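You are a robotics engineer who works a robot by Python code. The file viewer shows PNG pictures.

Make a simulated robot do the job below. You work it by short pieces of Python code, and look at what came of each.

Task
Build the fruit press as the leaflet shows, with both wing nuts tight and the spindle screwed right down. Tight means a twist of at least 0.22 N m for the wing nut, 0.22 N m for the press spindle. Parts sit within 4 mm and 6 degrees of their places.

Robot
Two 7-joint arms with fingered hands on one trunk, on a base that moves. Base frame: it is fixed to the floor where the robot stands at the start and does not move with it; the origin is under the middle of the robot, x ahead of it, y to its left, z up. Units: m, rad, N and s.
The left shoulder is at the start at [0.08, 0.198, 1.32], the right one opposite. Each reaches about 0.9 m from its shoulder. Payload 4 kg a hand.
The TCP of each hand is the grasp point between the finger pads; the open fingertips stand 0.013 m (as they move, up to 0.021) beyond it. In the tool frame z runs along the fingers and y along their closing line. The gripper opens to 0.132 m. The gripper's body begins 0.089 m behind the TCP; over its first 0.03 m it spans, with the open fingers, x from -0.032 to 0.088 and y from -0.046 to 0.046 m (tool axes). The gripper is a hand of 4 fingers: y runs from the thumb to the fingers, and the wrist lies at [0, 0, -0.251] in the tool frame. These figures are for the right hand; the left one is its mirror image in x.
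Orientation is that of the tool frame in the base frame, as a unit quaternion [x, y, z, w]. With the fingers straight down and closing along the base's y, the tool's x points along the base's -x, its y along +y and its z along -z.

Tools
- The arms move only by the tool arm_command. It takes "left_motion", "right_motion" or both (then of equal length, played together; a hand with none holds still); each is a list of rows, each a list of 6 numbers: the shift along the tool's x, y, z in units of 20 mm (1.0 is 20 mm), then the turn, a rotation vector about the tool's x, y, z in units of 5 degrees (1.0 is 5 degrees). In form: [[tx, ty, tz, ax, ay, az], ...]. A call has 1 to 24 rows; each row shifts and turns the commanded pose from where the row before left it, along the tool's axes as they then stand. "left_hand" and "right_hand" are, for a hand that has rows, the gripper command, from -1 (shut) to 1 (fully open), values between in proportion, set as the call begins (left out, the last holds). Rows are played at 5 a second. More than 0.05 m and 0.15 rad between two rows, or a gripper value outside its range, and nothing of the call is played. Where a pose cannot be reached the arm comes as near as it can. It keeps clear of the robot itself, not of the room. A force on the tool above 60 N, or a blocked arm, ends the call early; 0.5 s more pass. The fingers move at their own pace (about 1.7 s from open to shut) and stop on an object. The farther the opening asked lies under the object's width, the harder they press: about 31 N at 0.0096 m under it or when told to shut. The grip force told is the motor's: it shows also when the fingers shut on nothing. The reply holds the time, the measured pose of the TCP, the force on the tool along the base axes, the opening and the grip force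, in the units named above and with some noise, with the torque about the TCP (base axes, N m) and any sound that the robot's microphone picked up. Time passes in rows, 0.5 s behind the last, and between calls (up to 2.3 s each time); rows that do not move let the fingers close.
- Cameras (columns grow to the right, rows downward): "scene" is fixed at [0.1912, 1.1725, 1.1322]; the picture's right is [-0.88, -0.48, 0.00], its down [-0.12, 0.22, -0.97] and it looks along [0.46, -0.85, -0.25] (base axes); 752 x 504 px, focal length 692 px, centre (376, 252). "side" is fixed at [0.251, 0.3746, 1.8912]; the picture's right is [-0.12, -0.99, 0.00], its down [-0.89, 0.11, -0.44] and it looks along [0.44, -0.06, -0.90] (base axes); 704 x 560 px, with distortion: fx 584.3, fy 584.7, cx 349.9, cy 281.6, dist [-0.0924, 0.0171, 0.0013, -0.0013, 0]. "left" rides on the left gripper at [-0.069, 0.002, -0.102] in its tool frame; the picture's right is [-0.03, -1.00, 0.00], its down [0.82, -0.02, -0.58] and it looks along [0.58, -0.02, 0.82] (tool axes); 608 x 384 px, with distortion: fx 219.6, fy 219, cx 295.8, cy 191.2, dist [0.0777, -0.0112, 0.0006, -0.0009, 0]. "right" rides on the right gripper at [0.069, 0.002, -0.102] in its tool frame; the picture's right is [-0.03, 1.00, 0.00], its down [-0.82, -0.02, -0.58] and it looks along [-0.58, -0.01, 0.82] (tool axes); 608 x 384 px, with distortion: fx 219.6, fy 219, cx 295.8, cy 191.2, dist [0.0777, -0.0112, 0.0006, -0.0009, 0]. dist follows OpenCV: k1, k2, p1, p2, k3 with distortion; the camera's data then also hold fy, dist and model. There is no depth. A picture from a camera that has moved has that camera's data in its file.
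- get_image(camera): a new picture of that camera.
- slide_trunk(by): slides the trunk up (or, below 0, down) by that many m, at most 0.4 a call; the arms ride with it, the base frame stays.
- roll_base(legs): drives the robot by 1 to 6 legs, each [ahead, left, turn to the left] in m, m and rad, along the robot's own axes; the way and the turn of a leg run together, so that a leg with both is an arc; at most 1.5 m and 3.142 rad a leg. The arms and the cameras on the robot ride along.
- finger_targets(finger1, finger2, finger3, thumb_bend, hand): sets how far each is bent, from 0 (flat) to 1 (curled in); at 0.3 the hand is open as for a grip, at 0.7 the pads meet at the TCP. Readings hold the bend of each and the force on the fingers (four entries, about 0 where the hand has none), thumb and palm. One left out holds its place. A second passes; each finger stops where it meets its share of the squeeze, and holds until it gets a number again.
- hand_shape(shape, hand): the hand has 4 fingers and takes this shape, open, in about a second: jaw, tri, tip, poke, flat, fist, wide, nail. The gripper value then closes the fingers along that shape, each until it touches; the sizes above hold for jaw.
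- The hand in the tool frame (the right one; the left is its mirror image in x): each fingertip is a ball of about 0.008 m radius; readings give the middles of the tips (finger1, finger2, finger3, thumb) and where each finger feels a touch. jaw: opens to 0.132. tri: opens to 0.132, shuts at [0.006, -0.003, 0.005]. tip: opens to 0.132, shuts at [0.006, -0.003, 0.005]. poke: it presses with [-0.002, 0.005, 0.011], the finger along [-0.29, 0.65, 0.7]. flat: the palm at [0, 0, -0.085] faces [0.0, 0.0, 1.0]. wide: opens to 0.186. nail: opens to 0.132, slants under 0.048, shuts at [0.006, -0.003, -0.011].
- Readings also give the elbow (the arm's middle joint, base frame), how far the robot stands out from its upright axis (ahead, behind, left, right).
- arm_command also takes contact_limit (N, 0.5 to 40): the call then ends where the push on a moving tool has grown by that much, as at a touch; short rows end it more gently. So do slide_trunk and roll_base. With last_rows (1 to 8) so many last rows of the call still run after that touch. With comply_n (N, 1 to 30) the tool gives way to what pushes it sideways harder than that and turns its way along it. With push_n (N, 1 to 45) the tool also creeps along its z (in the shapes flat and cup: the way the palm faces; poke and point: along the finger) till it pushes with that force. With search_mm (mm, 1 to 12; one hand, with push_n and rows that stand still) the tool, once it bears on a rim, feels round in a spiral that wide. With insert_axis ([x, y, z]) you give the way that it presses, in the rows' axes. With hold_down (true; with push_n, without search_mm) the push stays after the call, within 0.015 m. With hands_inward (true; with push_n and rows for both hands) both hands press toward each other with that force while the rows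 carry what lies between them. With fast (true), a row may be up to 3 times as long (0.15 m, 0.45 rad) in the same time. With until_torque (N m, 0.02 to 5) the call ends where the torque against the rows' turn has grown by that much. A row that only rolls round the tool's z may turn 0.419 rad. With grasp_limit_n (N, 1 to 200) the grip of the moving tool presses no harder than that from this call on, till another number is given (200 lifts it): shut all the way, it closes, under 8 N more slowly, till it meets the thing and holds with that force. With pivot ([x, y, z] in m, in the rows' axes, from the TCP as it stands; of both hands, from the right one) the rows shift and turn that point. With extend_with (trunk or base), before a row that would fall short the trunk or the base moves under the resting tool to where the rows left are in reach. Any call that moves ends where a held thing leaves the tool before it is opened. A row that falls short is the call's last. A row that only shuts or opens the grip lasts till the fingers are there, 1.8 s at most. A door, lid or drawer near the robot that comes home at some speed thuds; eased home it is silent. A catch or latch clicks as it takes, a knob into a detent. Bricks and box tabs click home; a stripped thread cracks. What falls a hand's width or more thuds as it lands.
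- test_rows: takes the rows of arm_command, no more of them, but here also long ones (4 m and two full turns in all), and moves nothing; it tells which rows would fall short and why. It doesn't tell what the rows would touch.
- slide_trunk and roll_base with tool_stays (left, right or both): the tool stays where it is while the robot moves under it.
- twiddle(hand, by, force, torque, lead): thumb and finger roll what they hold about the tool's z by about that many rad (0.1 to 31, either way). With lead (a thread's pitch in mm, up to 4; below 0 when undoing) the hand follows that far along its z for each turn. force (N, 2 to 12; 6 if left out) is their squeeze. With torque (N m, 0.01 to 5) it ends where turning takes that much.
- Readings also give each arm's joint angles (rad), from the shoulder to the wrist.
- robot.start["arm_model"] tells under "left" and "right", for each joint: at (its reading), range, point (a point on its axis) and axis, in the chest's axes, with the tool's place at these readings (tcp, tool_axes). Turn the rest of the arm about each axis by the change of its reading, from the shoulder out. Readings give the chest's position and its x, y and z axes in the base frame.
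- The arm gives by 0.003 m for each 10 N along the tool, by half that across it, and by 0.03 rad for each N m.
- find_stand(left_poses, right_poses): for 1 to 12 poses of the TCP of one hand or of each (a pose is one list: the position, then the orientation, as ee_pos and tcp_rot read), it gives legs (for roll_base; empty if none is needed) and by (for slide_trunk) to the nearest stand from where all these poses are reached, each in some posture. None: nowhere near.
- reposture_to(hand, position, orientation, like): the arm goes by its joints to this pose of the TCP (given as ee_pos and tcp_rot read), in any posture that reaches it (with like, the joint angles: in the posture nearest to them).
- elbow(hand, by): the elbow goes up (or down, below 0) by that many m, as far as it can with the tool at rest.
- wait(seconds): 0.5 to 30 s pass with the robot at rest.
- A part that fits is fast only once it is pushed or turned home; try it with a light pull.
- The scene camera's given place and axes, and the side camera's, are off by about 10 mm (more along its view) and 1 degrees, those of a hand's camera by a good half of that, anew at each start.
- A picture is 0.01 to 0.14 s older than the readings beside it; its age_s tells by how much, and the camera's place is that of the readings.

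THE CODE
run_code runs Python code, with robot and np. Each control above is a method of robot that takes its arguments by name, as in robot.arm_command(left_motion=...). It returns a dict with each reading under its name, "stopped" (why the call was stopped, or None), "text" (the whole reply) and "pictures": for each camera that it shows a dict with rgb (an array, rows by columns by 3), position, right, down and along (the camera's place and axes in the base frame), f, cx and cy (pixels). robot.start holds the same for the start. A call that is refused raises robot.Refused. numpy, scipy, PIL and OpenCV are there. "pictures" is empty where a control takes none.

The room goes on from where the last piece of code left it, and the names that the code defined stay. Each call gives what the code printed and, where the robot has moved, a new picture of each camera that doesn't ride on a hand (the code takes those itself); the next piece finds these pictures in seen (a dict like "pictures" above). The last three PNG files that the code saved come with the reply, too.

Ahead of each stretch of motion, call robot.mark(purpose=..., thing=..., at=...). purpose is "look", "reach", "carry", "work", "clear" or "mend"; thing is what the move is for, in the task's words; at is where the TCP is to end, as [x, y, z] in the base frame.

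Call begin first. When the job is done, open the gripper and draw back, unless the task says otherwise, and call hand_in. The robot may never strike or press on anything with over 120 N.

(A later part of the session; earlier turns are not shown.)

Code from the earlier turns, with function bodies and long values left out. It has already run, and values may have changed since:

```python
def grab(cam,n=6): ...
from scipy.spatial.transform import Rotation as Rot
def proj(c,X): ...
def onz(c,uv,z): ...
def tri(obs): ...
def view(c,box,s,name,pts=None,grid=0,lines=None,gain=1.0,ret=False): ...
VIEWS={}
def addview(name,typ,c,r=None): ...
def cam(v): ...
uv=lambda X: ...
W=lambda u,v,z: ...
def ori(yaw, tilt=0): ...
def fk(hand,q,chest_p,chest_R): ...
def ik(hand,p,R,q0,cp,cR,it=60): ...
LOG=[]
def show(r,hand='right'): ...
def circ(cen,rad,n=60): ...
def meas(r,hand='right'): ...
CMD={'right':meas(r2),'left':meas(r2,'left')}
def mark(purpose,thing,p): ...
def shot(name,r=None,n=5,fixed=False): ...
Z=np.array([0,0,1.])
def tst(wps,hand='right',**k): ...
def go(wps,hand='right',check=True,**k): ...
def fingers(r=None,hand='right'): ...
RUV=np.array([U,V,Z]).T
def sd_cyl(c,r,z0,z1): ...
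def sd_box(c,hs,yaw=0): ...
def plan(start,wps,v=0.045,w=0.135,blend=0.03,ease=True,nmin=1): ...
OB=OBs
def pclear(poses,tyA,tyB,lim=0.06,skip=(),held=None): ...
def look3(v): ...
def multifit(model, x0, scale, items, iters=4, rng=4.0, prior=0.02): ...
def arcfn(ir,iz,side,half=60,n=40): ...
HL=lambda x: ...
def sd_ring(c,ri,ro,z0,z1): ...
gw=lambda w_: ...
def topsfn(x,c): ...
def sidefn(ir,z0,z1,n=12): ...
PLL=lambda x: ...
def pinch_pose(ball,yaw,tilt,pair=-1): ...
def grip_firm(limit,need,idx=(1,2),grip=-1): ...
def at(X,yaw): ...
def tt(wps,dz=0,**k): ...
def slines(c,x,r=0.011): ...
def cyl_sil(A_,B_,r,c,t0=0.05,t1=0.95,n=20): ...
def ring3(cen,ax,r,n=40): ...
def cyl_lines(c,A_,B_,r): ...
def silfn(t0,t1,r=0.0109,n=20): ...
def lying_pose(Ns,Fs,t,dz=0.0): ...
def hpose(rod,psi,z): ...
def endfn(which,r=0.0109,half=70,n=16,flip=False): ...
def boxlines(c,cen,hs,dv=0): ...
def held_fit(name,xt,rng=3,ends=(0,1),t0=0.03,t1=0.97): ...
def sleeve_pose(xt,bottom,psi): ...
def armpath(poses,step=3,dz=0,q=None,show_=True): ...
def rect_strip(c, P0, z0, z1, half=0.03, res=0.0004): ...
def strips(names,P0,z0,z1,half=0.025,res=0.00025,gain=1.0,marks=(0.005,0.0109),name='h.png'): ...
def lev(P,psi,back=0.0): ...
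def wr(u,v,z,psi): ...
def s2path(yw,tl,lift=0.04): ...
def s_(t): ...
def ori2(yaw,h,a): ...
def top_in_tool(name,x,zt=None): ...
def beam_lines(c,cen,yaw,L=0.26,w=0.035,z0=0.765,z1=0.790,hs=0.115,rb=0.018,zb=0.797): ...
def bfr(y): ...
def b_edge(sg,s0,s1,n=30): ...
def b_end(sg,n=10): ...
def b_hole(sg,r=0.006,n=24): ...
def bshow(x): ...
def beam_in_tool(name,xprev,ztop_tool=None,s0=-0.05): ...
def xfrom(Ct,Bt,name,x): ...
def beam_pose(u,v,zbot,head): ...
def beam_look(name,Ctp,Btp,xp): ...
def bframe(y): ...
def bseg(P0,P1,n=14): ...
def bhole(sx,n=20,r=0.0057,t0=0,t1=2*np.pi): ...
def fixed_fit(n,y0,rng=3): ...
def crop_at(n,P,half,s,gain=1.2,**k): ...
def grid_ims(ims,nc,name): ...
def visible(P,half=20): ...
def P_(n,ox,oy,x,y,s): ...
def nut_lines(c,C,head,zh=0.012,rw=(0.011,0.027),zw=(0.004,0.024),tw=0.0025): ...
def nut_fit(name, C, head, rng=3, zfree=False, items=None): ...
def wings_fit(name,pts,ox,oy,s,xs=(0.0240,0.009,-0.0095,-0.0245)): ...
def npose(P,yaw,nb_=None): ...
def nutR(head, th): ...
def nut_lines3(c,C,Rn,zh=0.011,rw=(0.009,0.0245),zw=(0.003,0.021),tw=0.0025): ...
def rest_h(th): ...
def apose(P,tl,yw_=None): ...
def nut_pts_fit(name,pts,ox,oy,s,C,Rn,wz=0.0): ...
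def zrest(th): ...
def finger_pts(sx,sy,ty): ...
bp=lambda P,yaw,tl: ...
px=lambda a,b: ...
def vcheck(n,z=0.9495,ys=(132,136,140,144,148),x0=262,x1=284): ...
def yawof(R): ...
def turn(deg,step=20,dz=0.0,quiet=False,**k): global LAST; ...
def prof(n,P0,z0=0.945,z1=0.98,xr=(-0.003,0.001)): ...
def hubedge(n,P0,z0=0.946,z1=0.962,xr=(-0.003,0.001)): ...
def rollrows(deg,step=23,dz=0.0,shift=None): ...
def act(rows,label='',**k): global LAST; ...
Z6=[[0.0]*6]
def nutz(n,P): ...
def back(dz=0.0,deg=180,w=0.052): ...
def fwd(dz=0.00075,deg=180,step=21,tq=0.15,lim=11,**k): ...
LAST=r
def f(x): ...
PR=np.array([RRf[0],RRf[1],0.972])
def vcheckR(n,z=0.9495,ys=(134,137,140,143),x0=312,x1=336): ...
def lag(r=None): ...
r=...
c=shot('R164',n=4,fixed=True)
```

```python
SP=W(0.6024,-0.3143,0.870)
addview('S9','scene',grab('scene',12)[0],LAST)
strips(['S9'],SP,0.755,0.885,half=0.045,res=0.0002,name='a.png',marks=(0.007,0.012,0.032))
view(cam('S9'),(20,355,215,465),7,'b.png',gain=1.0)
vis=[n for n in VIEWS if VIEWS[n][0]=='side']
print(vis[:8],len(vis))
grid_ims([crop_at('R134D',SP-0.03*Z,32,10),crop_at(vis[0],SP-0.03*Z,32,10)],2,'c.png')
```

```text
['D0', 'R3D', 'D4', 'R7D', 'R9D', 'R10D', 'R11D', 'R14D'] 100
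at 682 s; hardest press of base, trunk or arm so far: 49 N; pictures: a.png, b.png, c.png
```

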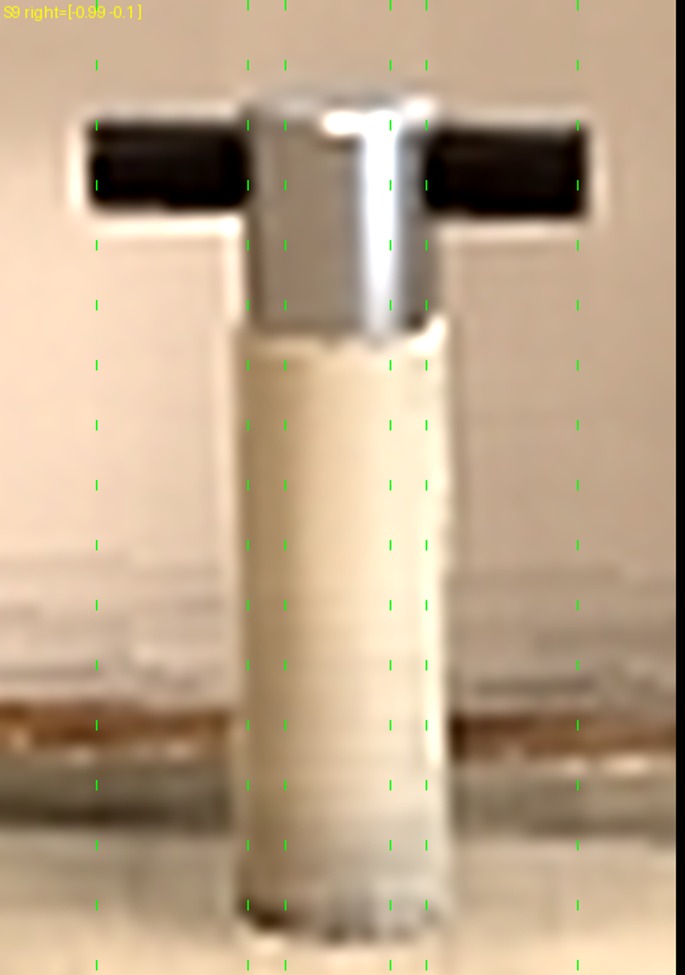

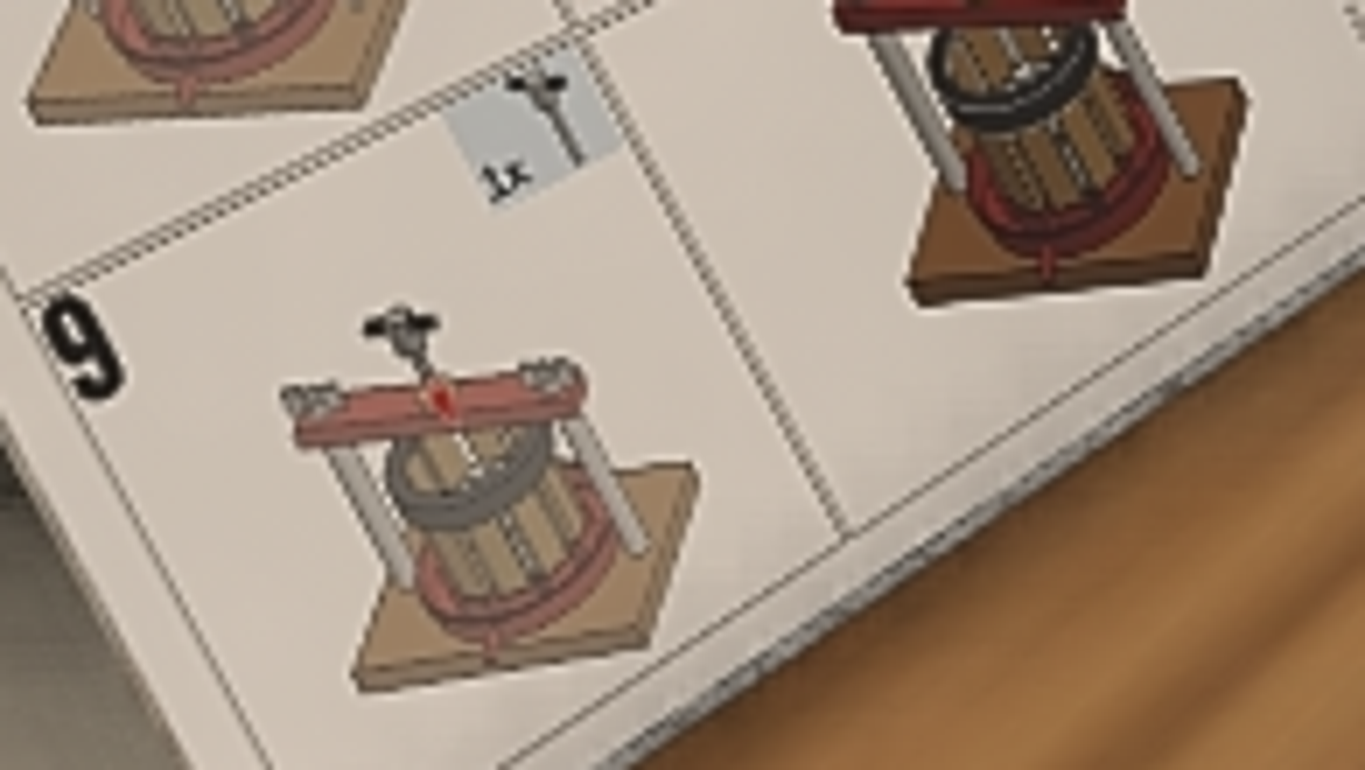

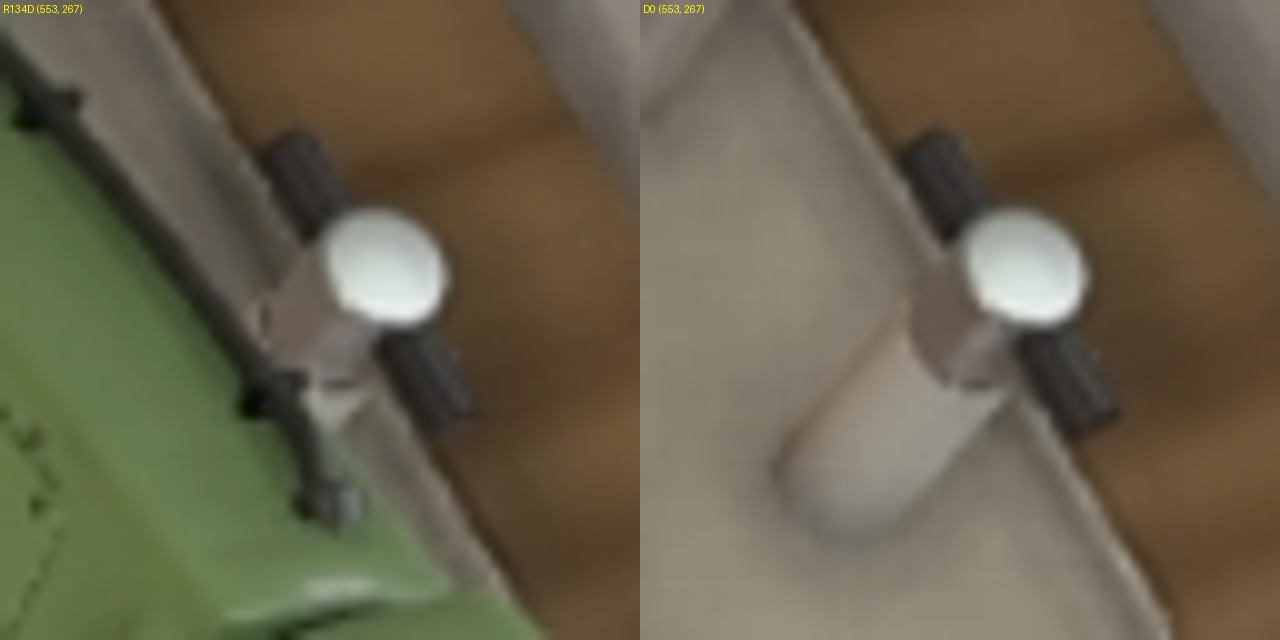

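```python
cp0=np.array(LAST['chest position']);cR0=np.array(LAST['chest axes']).T;print(uv(cp0),LAST['trunk travel left (down, up)'],LAST['stands out'])
def armpath2(poses,dxy=(0,0),dth=0,dz=0,step=3,q=None):
    cp=cp0+W(dxy[0],dxy[1],dz);cR=Rot.from_euler('z',dth).as_matrix()@cR0;q=np.array(LAST['right_joint angles']) if q is None else q;qs=[]
    for i,(p,R) in enumerate(poses):
        q,e=ik('right',p,R,q,cp,cR);_,_,P_,_=fk('right',q,cp,cR);qs.append(np.r_[q,e])
        seg=np.concatenate([np.linspace(P_[a],P_[b],6) for a,b in ((1,2),(2,3),(3,4),(4,5),(5,6))])@RUV
        d=sorted([(round(float((f(seg)-0.06).min()*1000)),n) for n,f in OB.items() if n!='spindle'])[:2]
        if i%step==0 or i==len(poses)-1: print(i,uv(p).round(3),'q',q.round(2),'e',round(e,4),'elb',uv(P_[3]).round(2),'sh',uv(P_[1]).round(2),d)
    return np.array(qs)
p0=meas(LAST)[0]
path=plan((p0,ori(-72,0)),[(p0+0.04*Z,ori(-70,0)),(W(0.68,-0.1,0.99),ori(-40,0)),(W(0.6024,-0.3143,0.90),ori(0,0)),(W(0.6024,-0.3143,0.867),ori(0,0))],blend=0.04)+plan((W(0.6024,-0.3143,0.867),ori(0,0)),[(W(0.6024,-0.3143,0.96),ori(0,0)),(W(0.69,-0.15,1.0),ori(60,0)),(W(0.69,0.08,1.08),ori(130,0)),(W(0.6728,0.2345,1.075),ori(179,0))],blend=0.02)
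for dxy,dth in (((0,0),0),((-0.10,0.09),0),((-0.07,0.14),0)):
    print(dxy,dth);qs=armpath2(path,dxy,dth,dz=0.02,step=5);print('min q2',qs[:,1].min().round(2),'max e',qs[:,7].max().round(4),'min q6',qs[:,5].min().round(2))
```

```text
[ 0.2041 -0.1105  1.4039] [-0.814, 0.026] [0.551, 0.275, 0.275, 0.275]
(0, 0) 0
0 [0.671 0.121 0.983] q [-0.03 -0.36  1.34  0.8   0.8  -2.24  1.33] e 0.0001 elb [ 0.47 -0.11  1.2 ] sh [ 0.4  -0.19  1.42] [(131, 'shelf'), (133, 'rodR')]
5 [ 0.678 -0.048  0.994] q [ 0.36 -0.79  1.4   1.27  0.9  -2.39  0.62] e 0.0 elb [ 0.41 -0.18  1.19] sh [ 0.4  -0.19  1.42] [(123, 'shelf'), (140, 'wallR')]
10 [ 0.628 -0.242  0.93 ] q [ 1.07 -0.83  0.93  1.71  0.82 -2.26 -0.76] e 0.0001 elb [ 0.33 -0.17  1.15] sh [ 0.4  -0.19  1.42] [(138, 'wallR'), (167, 'sill')]
15 [ 0.602 -0.314  0.867] q [ 1.39 -0.67  0.66  1.68  0.69 -2.05 -1.45] e 0.0002 elb [ 0.34 -0.15  1.12] sh [ 0.4  -0.19  1.42] [(66, 'wallR'), (72, 'sill')]
20 [ 0.622 -0.277  0.969] q [ 1.22 -0.82  0.98  1.77  0.97 -2.49 -1.23] e 0.0 elb [ 0.35 -0.16  1.15] sh [ 0.4  -0.19  1.42] [(103, 'wallR'), (179, 'sill')]
25 [ 0.677 -0.174  0.994] q [ 0.78 -0.73  1.09  1.63  1.1  -2.64 -1.32] e 0.0 elb [ 0.38 -0.19  1.15] sh [ 0.4  -0.19  1.42] [(124, 'shelf'), (188, 'wallR')]
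30 [ 0.69  -0.054  1.033] q [ 0.39 -0.64  1.27  1.42  1.27 -2.83 -1.43] e 0.0 elb [ 0.43 -0.17  1.17] sh [ 0.4  -0.19  1.42] [(111, 'shelf'), (152, 'wallR')]
35 [0.69  0.07  1.076] q [ 0.1  -0.4   1.44  1.02  1.3  -2.86 -1.76] e 0.0001 elb [ 0.48 -0.12  1.22] sh [ 0.4  -0.19  1.42] [(111, 'shelf'), (150, 'wallR')]
40 [0.678 0.188 1.077] q [-0.11  0.07  1.06  0.94  1.29 -2.86 -2.21] e 0.0 elb [ 0.51 -0.04  1.22] sh [ 0.4  -0.19  1.42] [(123, 'shelf'), (194, 'wallR')]
44 [0.673 0.234 1.075] q [-0.18  0.28  0.81  0.96  1.26 -2.83 -2.43] e 0.0001 elb [ 0.52 -0.01  1.22] sh [ 0.4  -0.19  1.42] [(128, 'shelf'), (194, 'wallR')]
min q2 -0.88 max e 0.0002 min q6 -2.86
(-0.1, 0.09) 0
0 [0.671 0.121 0.983] q [ 0.29 -0.24  1.25  0.79  0.81 -2.25  1.02] e 0.0 elb [ 0.41 -0.03  1.2 ] sh [ 0.3  -0.1   1.42] [(131, 'shelf'), (133, 'rodR')]
5 [ 0.678 -0.048  0.994] q [ 0.7  -0.44  1.26  1.06  0.92 -2.42  0.3 ] e 0.0 elb [ 0.38 -0.09  1.18] sh [ 0.3  -0.1   1.42] [(123, 'shelf'), (201, 'rodR')]
10 [ 0.628 -0.242  0.93 ] q [ 1.25 -0.37  0.87  1.33  0.85 -2.32 -0.91] e 0.0 elb [ 0.35 -0.12  1.14] sh [ 0.3  -0.1   1.42] [(138, 'wallR'), (166, 'sill')]
15 [ 0.602 -0.314  0.867] q [ 1.45 -0.21  0.61  1.29  0.71 -2.08 -1.49] e 0.0002 elb [ 0.35 -0.13  1.12] sh [ 0.3  -0.1   1.42] [(66, 'wallR'), (72, 'sill')]
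20 [ 0.622 -0.277  0.969] q [ 1.34 -0.32  0.91  1.35  1.   -2.52 -1.32] e 0.0 elb [ 0.36 -0.13  1.14] sh [ 0.3  -0.1   1.42] [(103, 'wallR'), (179, 'sill')]
25 [ 0.677 -0.174  0.994] q [ 1.03 -0.26  0.93  1.32  1.11 -2.65 -1.56] e 0.0 elb [ 0.39 -0.11  1.15] sh [ 0.3  -0.1   1.42] [(124, 'shelf'), (206, 'wallR')]
30 [ 0.69  -0.054  1.033] q [ 0.72 -0.27  1.08  1.24  1.29 -2.86 -1.73] e 0.0 elb [ 0.41 -0.09  1.17] sh [ 0.3  -0.1   1.42] [(111, 'shelf'), (236, 'rodR')]
35 [0.69  0.07  1.076] q [ 0.42 -0.19  1.29  0.96  1.3  -2.86 -2.09] e 0.0001 elb [ 0.43 -0.04  1.22] sh [ 0.3  -0.1   1.42] [(111, 'shelf'), (229, 'rodR')]
40 [0.678 0.188 1.077] q [ 0.18  0.1   1.02  0.94  1.29 -2.86 -2.49] e 0.0 elb [0.45 0.01 1.22] sh [ 0.3  -0.1   1.42] [(123, 'shelf'), (233, 'rodR')]
44 [0.673 0.234 1.075] q [ 0.1   0.27  0.82  0.97  1.28 -2.85 -2.68] e 0.0001 elb [0.46 0.04 1.22] sh [ 0.3  -0.1   1.42] [(128, 'shelf'), (229, 'rodR')]
min q2 -0.44 max e 0.0002 min q6 -2.86
(-0.07, 0.14) 0
0 [0.671 0.121 0.983] q [ 0.37 -0.49  1.36  0.95  0.84 -2.29  0.97] e 0.0 elb [ 0.4  -0.01  1.19] sh [ 0.33 -0.05  1.42] [(131, 'shelf'), (133, 'rodR')]
5 [ 0.678 -0.048  0.994] q [ 0.83 -0.58  1.29  1.19  0.95 -2.45  0.19] e 0.0 elb [ 0.38 -0.05  1.18] sh [ 0.33 -0.05  1.42] [(123, 'shelf'), (201, 'rodR')]
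10 [ 0.628 -0.242  0.93 ] q [ 1.41 -0.36  0.84  1.36  0.87 -2.34 -1.06] e 0.0 elb [ 0.38 -0.07  1.13] sh [ 0.33 -0.05  1.42] [(138, 'wallR'), (166, 'sill')]
15 [ 0.602 -0.314  0.867] q [ 1.61 -0.16  0.56  1.29  0.71 -2.09 -1.64] e 0.0002 elb [ 0.38 -0.1   1.12] sh [ 0.33 -0.05  1.42] [(66, 'wallR'), (72, 'sill')]
20 [ 0.622 -0.277  0.969] q [ 1.5  -0.29  0.87  1.37  1.01 -2.54 -1.47] e 0.0 elb [ 0.39 -0.09  1.14] sh [ 0.33 -0.05  1.42] [(103, 'wallR'), (179, 'sill')]
25 [ 0.677 -0.174  0.994] q [ 1.18 -0.31  0.93  1.39  1.14 -2.69 -1.68] e 0.0 elb [ 0.4  -0.07  1.15] sh [ 0.33 -0.05  1.42] [(124, 'shelf'), (206, 'wallR')]
30 [ 0.69  -0.054  1.033] q [ 0.85 -0.43  1.18  1.31  1.3  -2.86 -1.85] e 0.0 elb [ 0.4  -0.05  1.17] sh [ 0.33 -0.05  1.42] [(111, 'shelf'), (236, 'rodR')]
35 [0.69  0.07  1.076] q [ 0.51 -0.45  1.47  1.04  1.3  -2.86 -2.18] e 0.0 elb [ 0.42 -0.02  1.22] sh [ 0.33 -0.05  1.42] [(111, 'shelf'), (229, 'rodR')]
40 [0.678 0.188 1.077] q [ 0.23 -0.21  1.31  0.96  1.3  -2.86 -2.54] e 0.0 elb [0.44 0.03 1.22] sh [ 0.33 -0.05  1.42] [(123, 'shelf'), (233, 'rodR')]
44 [0.673 0.234 1.075] q [ 0.13 -0.07  1.19  0.95  1.3  -2.86 -2.71] e 0.0001 elb [0.45 0.05 1.21] sh [ 0.33 -0.05  1.42] [(128, 'shelf'), (230, 'rodR')]
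min q2 -0.6 max e 0.0002 min q6 -2.86
at 682 s; hardest press of base, trunk or arm so far: 49 N; pictures: none, as the robot has not moved
```

```python
view(cam('S9'),(425,155,485,205),16,'a.png',gain=1.0,grid=5)
view(cam('D0'),(585,185,704,345),7,'b.png',gain=1.0,grid=10)
g=np.array([[0.6,v_,0.92] for v_ in np.arange(-0.45,-0.3,0.001)]);d=OB['sill'](g);print('sill edge',g[np.abs(d).argmin()]);d=OB['wallR'](g);print('wall',g[np.abs(d).argmin()],d.min())
print(pclear([(W(0.6024,-0.3143,z_),ori(0,0)) for z_ in (0.867,0.89,0.92,0.95)],0.024,0.024,0.06))
```

```text
sill edge [ 0.6  -0.39  0.92]
wall [ 0.6  -0.44  0.92] -0.010000000000000064
[(3.0, 'spindle', 'fingerA+1', 0.0), (15.5, 'sill', 'fingerA-1', 0.0)]
at 682 s; hardest press of base, trunk or arm so far: 49 N; pictures: a.png, b.png
```

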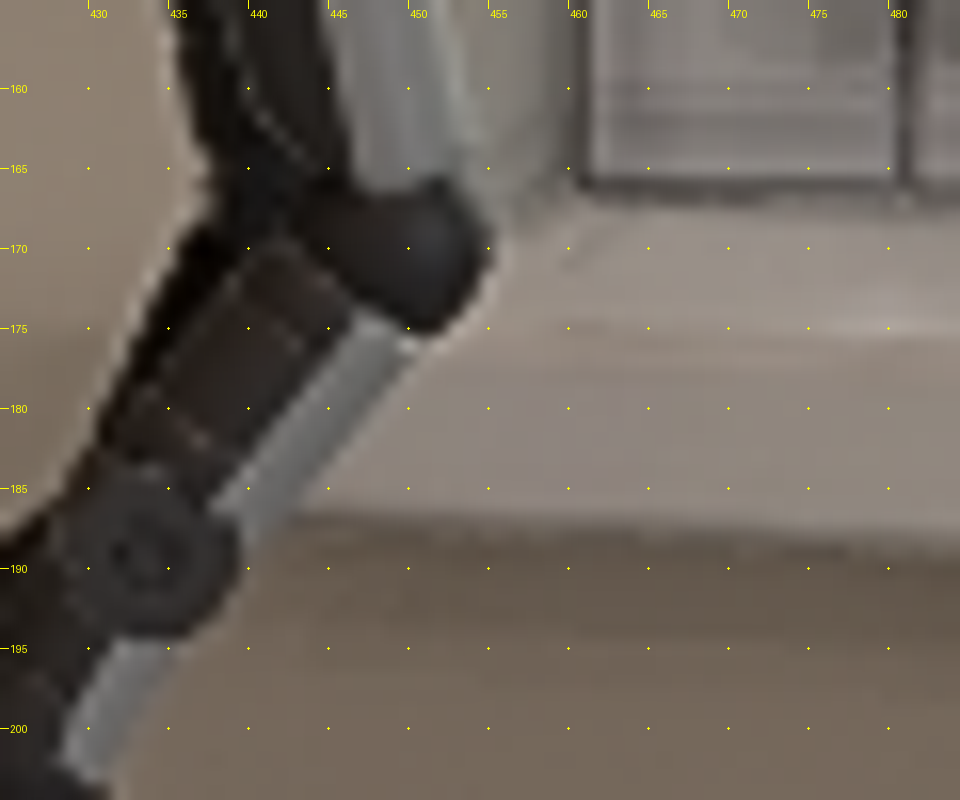

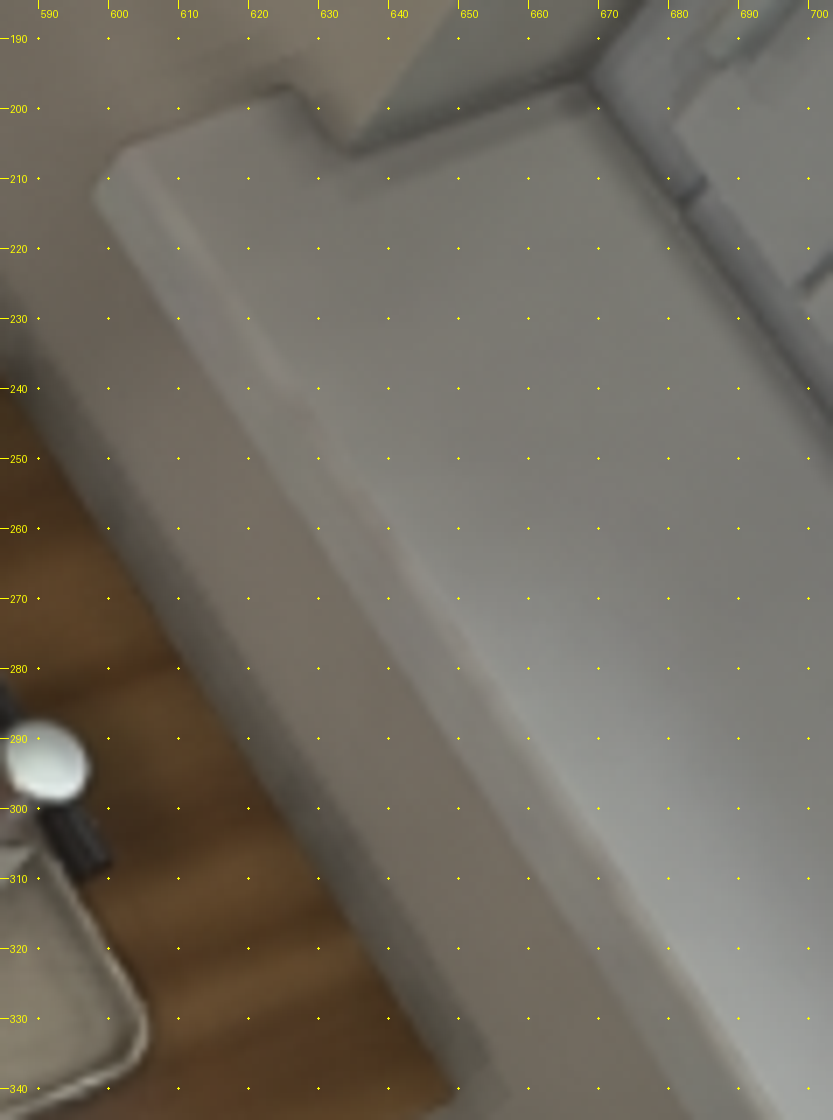

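```python
cS=cam('R153S');cD=cam('D0')
print([ (uv(X).round(4),e) for X,e in (tri([(cS,(437.7,174.5)),(cD,(602.5,205.8))]),tri([(cS,(438,186)),(cD,(597.6,212))]))])
print([uv(onz(cD,q_,0.93)).round(3) for q_ in ((602.5,205.8),(650,277),(690,336))])
e1=onz(cD,(553+(925-640)/10-0.5,267+138/10-0.5),0.8627);e2=onz(cD,(553+(1095-640)/10-0.5,267+425/10-0.5),0.8627)
print(uv(e1),uv(e2),np.degrees(np.arctan2(*(uv(e1-e2)[1::-1]))),np.linalg.norm(e1-e2))
print(uv(tri([(cD,(553+385/10-0.5,267+268/10-0.5)),(cam('S9'),proj(cam('S9'),W(0.6021,-0.3143,0.870))[0])])[0]))
view(cS,(425,155,485,205),16,'a.png',gain=1.0,grid=5)
```

```text
[(array([ 0.7447, -0.4032,  0.9295]), [array([0.1, 0. ]), array([-0. , -0.1])]), (array([ 0.7449, -0.4035,  0.9043]), [array([-0.5, -0.2]), array([0.3, 0.5])])]
[array([ 0.744, -0.403,  0.93 ]), array([ 0.574, -0.403,  0.93 ]), array([ 0.446, -0.406,  0.93 ])]
[ 0.6363 -0.3139  0.8627] [ 0.5699 -0.3132  0.8627] -0.5434959797810751 0.06639198290096446
[ 0.6021 -0.3134  0.8702]
at 682 s; hardest press of base, trunk or arm so far: 49 N; pictures: a.png
```

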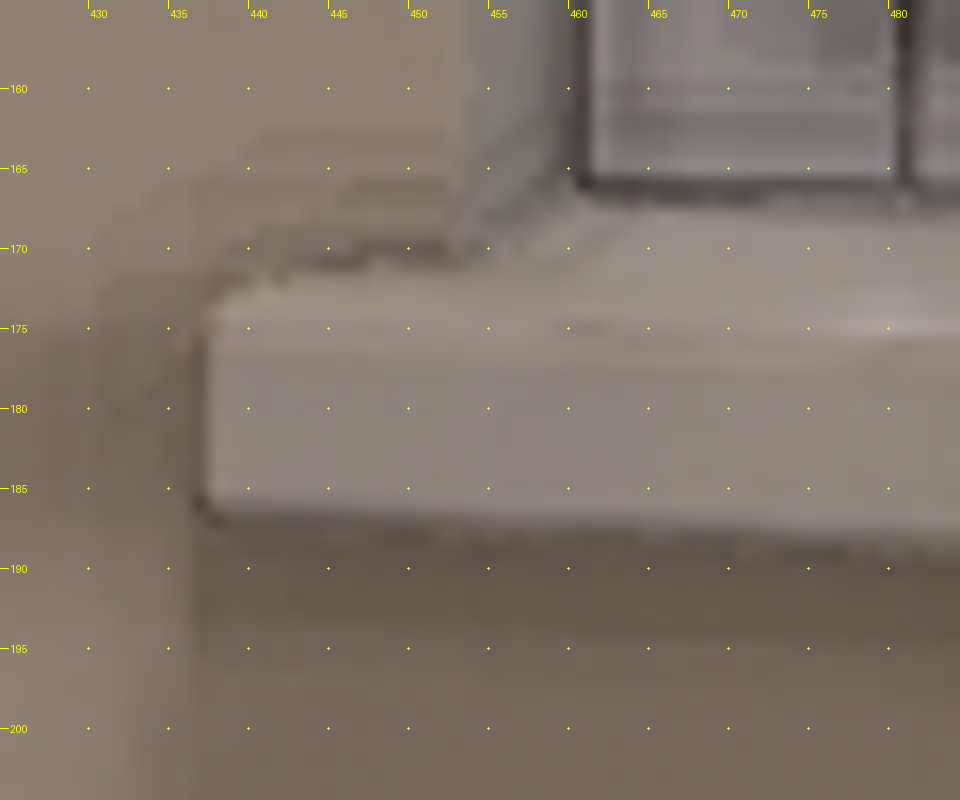

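```python
OB['sill']=sd_box((0.3,-0.50,0.917),(0.445,0.10,0.015))
OB['nutR']=sd_cyl((0.671,0.121),0.0255,0.9495,0.972)
p0,R0=meas(LAST)
mark('clear','wing nut',p0+0.045*Z)
r=act(Z6+[[0,0,-0.3,0,0,0],[0,0,-0.75,0,0,-1.0],[0,0,-0.8,0,0,-1.2],[0,0,-0.45,0,0,-0.8]],'open+lift',right_hand=gw(0.036),grasp_limit_n=14);fingers()
c=shot('R165',n=4)
view(c,(200,60,400,220),5,'a.png',gain=1.3)
mark('reach','press spindle',W(0.6025,-0.3136,0.867))
r=robot.roll_base(legs=[[-0.015,0.14,0.0]]);LAST=r;LOG.append(r);show(r);print(r['robot x, y, heading'],uv(np.array(r['chest position'])))
CMD['right']=(meas(r)[0],ori(yawof(meas(r)[1]),0))
```

```text
open+lift t 684.4 dt 2.4 uvz [0.6727 0.1214 1.0148] yaw -57.8 F [-0.2, -0.1, 0.3] Tz -0.01 w 0.0367 ff [0.0, 0.0, 0.1, 0.1] q [-0.02 -0.36  1.48  0.77  0.93 -2.42  1.21]  
  bend [0.59, 0.59, 0.59, 0.59] forces [0.0, 0.0, 0.1, 0.0, 0.1, 0.0] tips [[0.0179, 0.0259, 0.0049], [-0.0172, 0.0263, 0.0057], [-0.0173, -0.0267, 0.005], [0.0181, -0.026, 0.005]] touch None
t 686.5 stop None uvz [0.5564 0.2086 1.0143] F [-0.6, 0.1, -0.3] T [-0.04, -0.02, 0.01] w 0.0367 g 0.1 q [-0.023, -0.36, 1.477, 0.768, 0.927, -2.421, 1.211]
[0.0891, -0.0046, 1.051] [ 0.0882 -0.0229  1.4052]
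at 686 s; hardest press of base, trunk or arm so far: 49 N; pictures: scene, side, a.png
```

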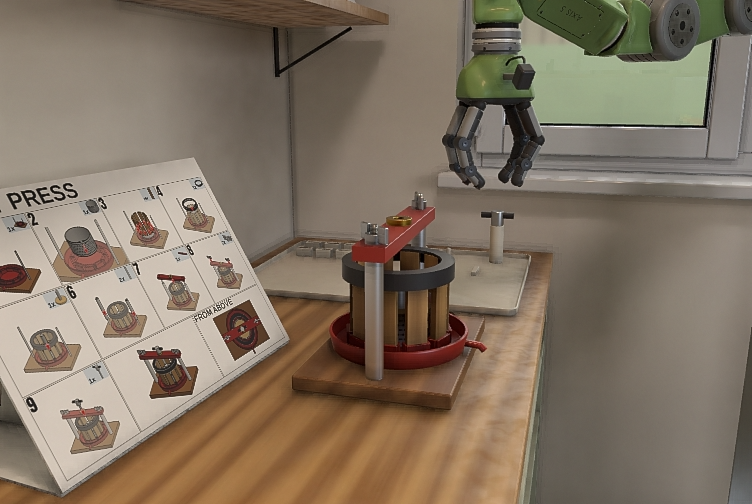

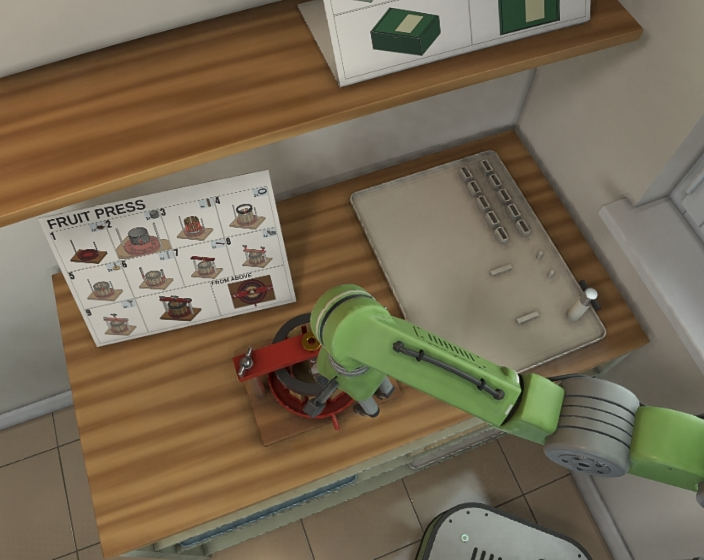

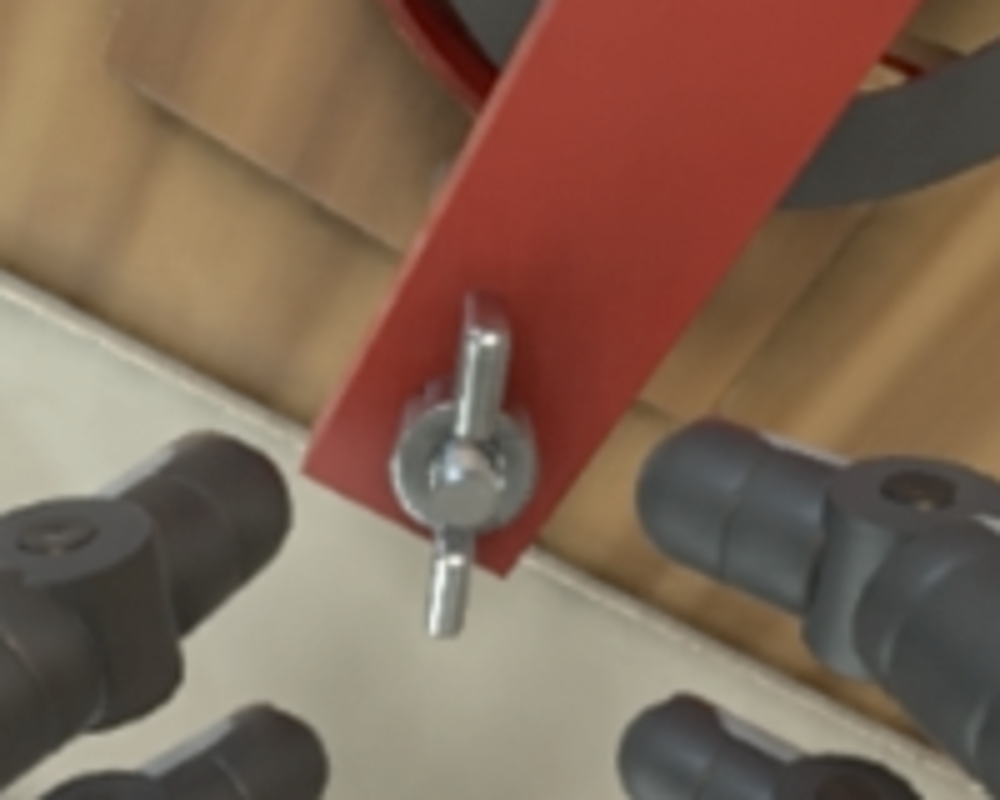

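```python
SP=W(0.6025,-0.3136,0.8627)
wp=[(W(0.62,0.03,1.015),ori(-42,0)),(W(0.64,-0.20,0.965),ori(-14,0)),(W(0.6025,-0.3136,0.915),ori(-0.5,0)),(W(0.6025,-0.3136,0.900),ori(-0.5,0))]
ps=plan(CMD['right'],wp,v=0.045,blend=0.05);print(len(ps),tst(wp,v=0.045,blend=0.05),pclear(ps,0.026,0.026,0.06));q1_=armpath(ps,2)
g1=(W(0.6025,-0.3136,0.867),ori(-0.5,0))
wp2=[(W(0.6025,-0.3136,0.965),ori(-0.5,0)),(W(0.68,-0.17,1.02),ori(55,0)),(W(0.69,0.06,1.10),ori(130,0)),(W(0.6728,0.2345,1.085),ori(180,0))]
heldS=[[0,0,z_,0.007] for z_ in np.arange(0.02,0.111,0.01)]+[[x_,0,0.004,0.007] for x_ in (-0.028,0.028)]
ps2=plan(g1,wp2,v=0.045,w=0.14,blend=[0.008,0.05,0.05]);print(len(ps2),pclear(ps2[4:],0.012,0.012,0.06,held=heldS,skip=('spindle',)));q2_=armpath([g1]+ps2,2,q=q1_)
```

```text
16 None [(18.9, 'spindle', 'fingerA-1', 1.0), (27.7, 'sill', 'fingerB-1', 1.0), (36.8, 'nutR', 'fingerB+1', 0.2), (49.8, 'rodR', 'fingerB+1', 0.2), (56.2, 'beam', 'fingerB+1', 0.2)]
0 [0.562 0.194 1.014] q [ 0.01 -0.4   1.48  0.81  0.93 -2.42  1.16] e 0.0 elb [ 0.36 -0.03  1.2 ] w [0.56 0.19 1.27] [(187, 'nutR'), (197, 'rodR')]
2 [0.585 0.129 1.015] q [ 0.17 -0.52  1.5   0.94  0.97 -2.48  0.94] e 0.0 elb [ 0.35 -0.05  1.2 ] w [0.58 0.13 1.27] [(172, 'nutR'), (179, 'rodR')]
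4 [0.613 0.045 1.014] q [ 0.41 -0.59  1.47  1.07  1.02 -2.54  0.62] e 0.0 elb [ 0.34 -0.07  1.19] w [0.61 0.05 1.27] [(174, 'nutR'), (180, 'rodR')]
6 [ 0.626 -0.041  0.999] q [ 0.66 -0.59  1.35  1.21  1.04 -2.57  0.22] e 0.0 elb [ 0.33 -0.09  1.17] w [ 0.63 -0.04  1.25] [(175, 'shelf'), (193, 'nutR')]
8 [ 0.634 -0.128  0.981] q [ 0.91 -0.5   1.17  1.29  1.04 -2.57 -0.22] e 0.0 elb [ 0.34 -0.1   1.15] w [ 0.63 -0.13  1.23] [(168, 'shelf'), (236, 'nutR')]
10 [ 0.633 -0.214  0.958] q [ 1.15 -0.35  0.96  1.34  1.01 -2.54 -0.67] e 0.0 elb [ 0.35 -0.12  1.13] w [ 0.63 -0.21  1.21] [(166, 'wallR'), (171, 'shelf')]
12 [ 0.614 -0.279  0.93 ] q [ 1.33 -0.25  0.77  1.38  0.95 -2.45 -1.05] e 0.0 elb [ 0.35 -0.13  1.12] w [ 0.61 -0.28  1.18] [(101, 'wallR'), (156, 'sill')]
14 [ 0.603 -0.313  0.91 ] q [ 1.43 -0.19  0.66  1.38  0.89 -2.37 -1.27] e 0.0 elb [ 0.35 -0.14  1.11] w [ 0.6  -0.31  1.16] [(67, 'wallR'), (122, 'sill')]
15 [ 0.603 -0.314  0.9  ] q [ 1.43 -0.17  0.63  1.38  0.86 -2.33 -1.3 ] e 0.0 elb [ 0.35 -0.14  1.11] w [ 0.6  -0.31  1.15] [(66, 'wallR'), (113, 'sill')]
28 [(5.3, 'nutR', 'held', 0.74), (8.3, 'rodR', 'held', 0.74), (10.0, 'bush', 'held', 1.0), (18.5, 'beam', 'held', 1.0), (46.4, 'slR', 'held', 0.74)]
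0 [ 0.603 -0.314  0.867] q [ 1.43 -0.14  0.53  1.36  0.77 -2.19 -1.39] e 0.0 elb [ 0.35 -0.14  1.1 ] w [ 0.6  -0.31  1.12] [(66, 'wallR'), (85, 'sill')]
2 [ 0.603 -0.314  0.912] q [ 1.43 -0.18  0.66  1.39  0.9  -2.38 -1.26] e 0.0 elb [ 0.35 -0.14  1.11] w [ 0.6  -0.31  1.16] [(66, 'wallR'), (123, 'sill')]
4 [ 0.61  -0.299  0.971] q [ 1.38 -0.25  0.88  1.36  1.11 -2.66 -1.1 ] e 0.0 elb [ 0.36 -0.14  1.13] w [ 0.61 -0.3   1.22] [(81, 'wallR'), (182, 'sill')]
6 [ 0.633 -0.257  0.986] q [ 1.26 -0.26  0.94  1.35  1.19 -2.75 -1.18] e 0.0 elb [ 0.37 -0.14  1.14] w [ 0.63 -0.26  1.24] [(123, 'wallR'), (169, 'shelf')]
8 [ 0.655 -0.216  1.002] q [ 1.14 -0.25  0.99  1.31  1.27 -2.84 -1.26] e 0.0 elb [ 0.38 -0.13  1.14] w [ 0.65 -0.22  1.25] [(146, 'shelf'), (164, 'wallR')]
10 [ 0.674 -0.171  1.019] q [ 1.01 -0.26  1.1   1.21  1.3  -2.86 -1.39] e 0.0 elb [ 0.39 -0.12  1.16] w [ 0.67 -0.17  1.27] [(127, 'shelf'), (209, 'wallR')]
12 [ 0.682 -0.127  1.035] q [ 0.9  -0.29  1.23  1.12  1.3  -2.86 -1.55] e 0.0 elb [ 0.4  -0.11  1.17] w [ 0.68 -0.13  1.29] [(119, 'shelf'), (249, 'bracket')]
14 [ 0.684 -0.078  1.052] q [ 0.78 -0.32  1.35  1.02  1.3  -2.86 -1.71] e 0.0 elb [ 0.4  -0.09  1.19] w [ 0.68 -0.08  1.3 ] [(117, 'shelf'), (254, 'nutR')]
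16 [ 0.686 -0.029  1.069] q [ 0.65 -0.3   1.45  0.91  1.3  -2.86 -1.86] e 0.0002 elb [ 0.4  -0.08  1.21] w [ 0.69 -0.03  1.32] [(115, 'shelf'), (245, 'nutR')]
18 [0.688 0.02  1.086] q [ 0.54 -0.24  1.5   0.8   1.3  -2.86 -2.03] e 0.0002 elb [ 0.41 -0.06  1.23] w [0.69 0.02 1.34] [(113, 'shelf'), (245, 'nutR')]
20 [0.688 0.068 1.096] q [ 0.43 -0.14  1.48  0.72  1.3  -2.86 -2.2 ] e 0.0001 elb [ 0.42 -0.04  1.24] w [0.69 0.07 1.35] [(113, 'shelf'), (247, 'nutR')]
22 [0.683 0.126 1.094] q [ 0.31 -0.02  1.35  0.72  1.3  -2.86 -2.36] e 0.0 elb [ 0.43 -0.02  1.23] w [0.68 0.13 1.35] [(118, 'shelf'), (244, 'nutR')]
24 [0.678 0.18  1.09 ] q [ 0.21  0.13  1.17  0.76  1.3  -2.86 -2.52] e 0.0 elb [0.45 0.01 1.23] w [0.68 0.18 1.34] [(123, 'shelf'), (239, 'nutR')]
26 [0.675 0.217 1.087] q [ 0.14  0.25  1.02  0.79  1.29 -2.85 -2.65] e 0.0 elb [0.45 0.04 1.23] w [0.67 0.22 1.34] [(126, 'shelf'), (232, 'nutR')]
28 [0.673 0.234 1.085] q [ 0.11  0.31  0.93  0.81  1.28 -2.84 -2.72] e 0.0001 elb [0.46 0.05 1.23] w [0.67 0.23 1.34] [(128, 'shelf'), (230, 'nutR')]
at 686 s; hardest press of base, trunk or arm so far: 49 N; pictures: scene, side
```

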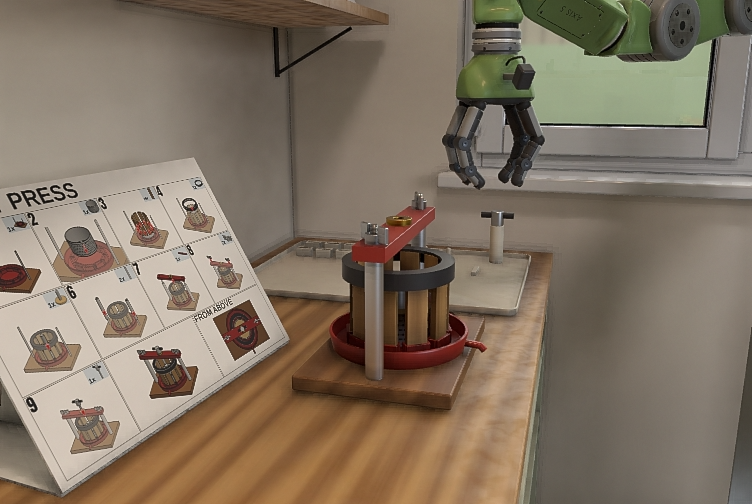

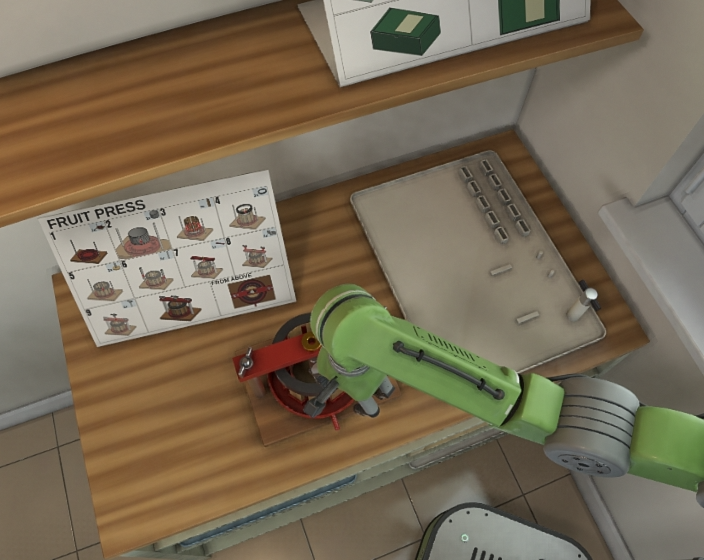

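```python
wp=[(W(0.665,0.04,1.015),ori(-42,0)),(W(0.685,-0.17,0.955),ori(-16,0)),(W(0.6025,-0.3136,0.915),ori(-0.5,0)),(W(0.6025,-0.3136,0.900),ori(-0.5,0))]
ps=plan(CMD['right'],wp,v=0.045,blend=0.06);print(len(ps),pclear(ps,0.026,0.026,0.04));cp0=np.array(LAST['chest position']);cR0=np.array(LAST['chest axes']).T
qs=armpath2(ps,step=100);print('min q2',qs[:,1].min())
assert qs[:,1].min()>-0.56
r=go(wp,v=0.045,blend=0.06)
c=shot('R166',n=6,fixed=True)
def sp_lines(c,C,R,L=0.0):
    o=[circ([0,0,0.0073],0.013),circ([0,0,-0.021],0.013)]
    for s in (1,-1):
        t=np.linspace(0,2*np.pi,25);o.append(np.c_[np.full(25,s*0.033),0.006*np.cos(t),0.006*np.sin(t)])
        for y_ in (0.006,-0.006): o.append(np.array([[s*0.012,y_,0],[s*0.033,y_,0]]))
    return [proj(c,C+l@R.T) for l in o]
view(c,(230,90,360,240),7,'a.png',gain=1.3,lines=sp_lines(c,SP,nutR(-0.5,0)))
view(c,(230,90,360,240),7,'b.png',gain=1.3,grid=10)
```

```text
17 [(18.9, 'spindle', 'fingerA-1', 1.0), (27.7, 'sill', 'fingerB-1', 1.0), (29.3, 'nutR', 'fingerA+1', 0.25), (32.5, 'rodR', 'fingerB+1', 0.19)]
0 [0.565 0.195 1.014] q [ 0.01 -0.38  1.47  0.8   0.93 -2.42  1.16] e 0.0 elb [ 0.36 -0.02  1.2 ] sh [ 0.29 -0.1   1.41] [(187, 'nutR'), (197, 'bush')]
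16 [ 0.603 -0.314  0.9  ] q [ 1.43 -0.2   0.68  1.35  0.85 -2.31 -1.31] e 0.0 elb [ 0.35 -0.14  1.11] sh [ 0.29 -0.1   1.41] [(66, 'wallR'), (113, 'sill')]
min q2 -0.4220406307758438
t 691.0 stop None uvz [ 0.6035 -0.3166  0.9023] F [0.4, 1.0, 0.8] T [-0.03, 0.0, -0.04] w 0.0367 g 0.1 q [1.424, -0.213, 0.719, 1.325, 0.848, -2.32, -1.311]
  err mm [ 1.  -3.   2.3] deg [-0.07  0.35  0.3 ] {"right joints allow a turn about the tool's z of": [4.538, -1.745], 'hardest press of base, trunk or arm so far': '49 N', 'stops so far': 1}
at 691 s; hardest press of base, trunk or arm so far: 49 N; pictures: scene, side, a.png, b.png
```

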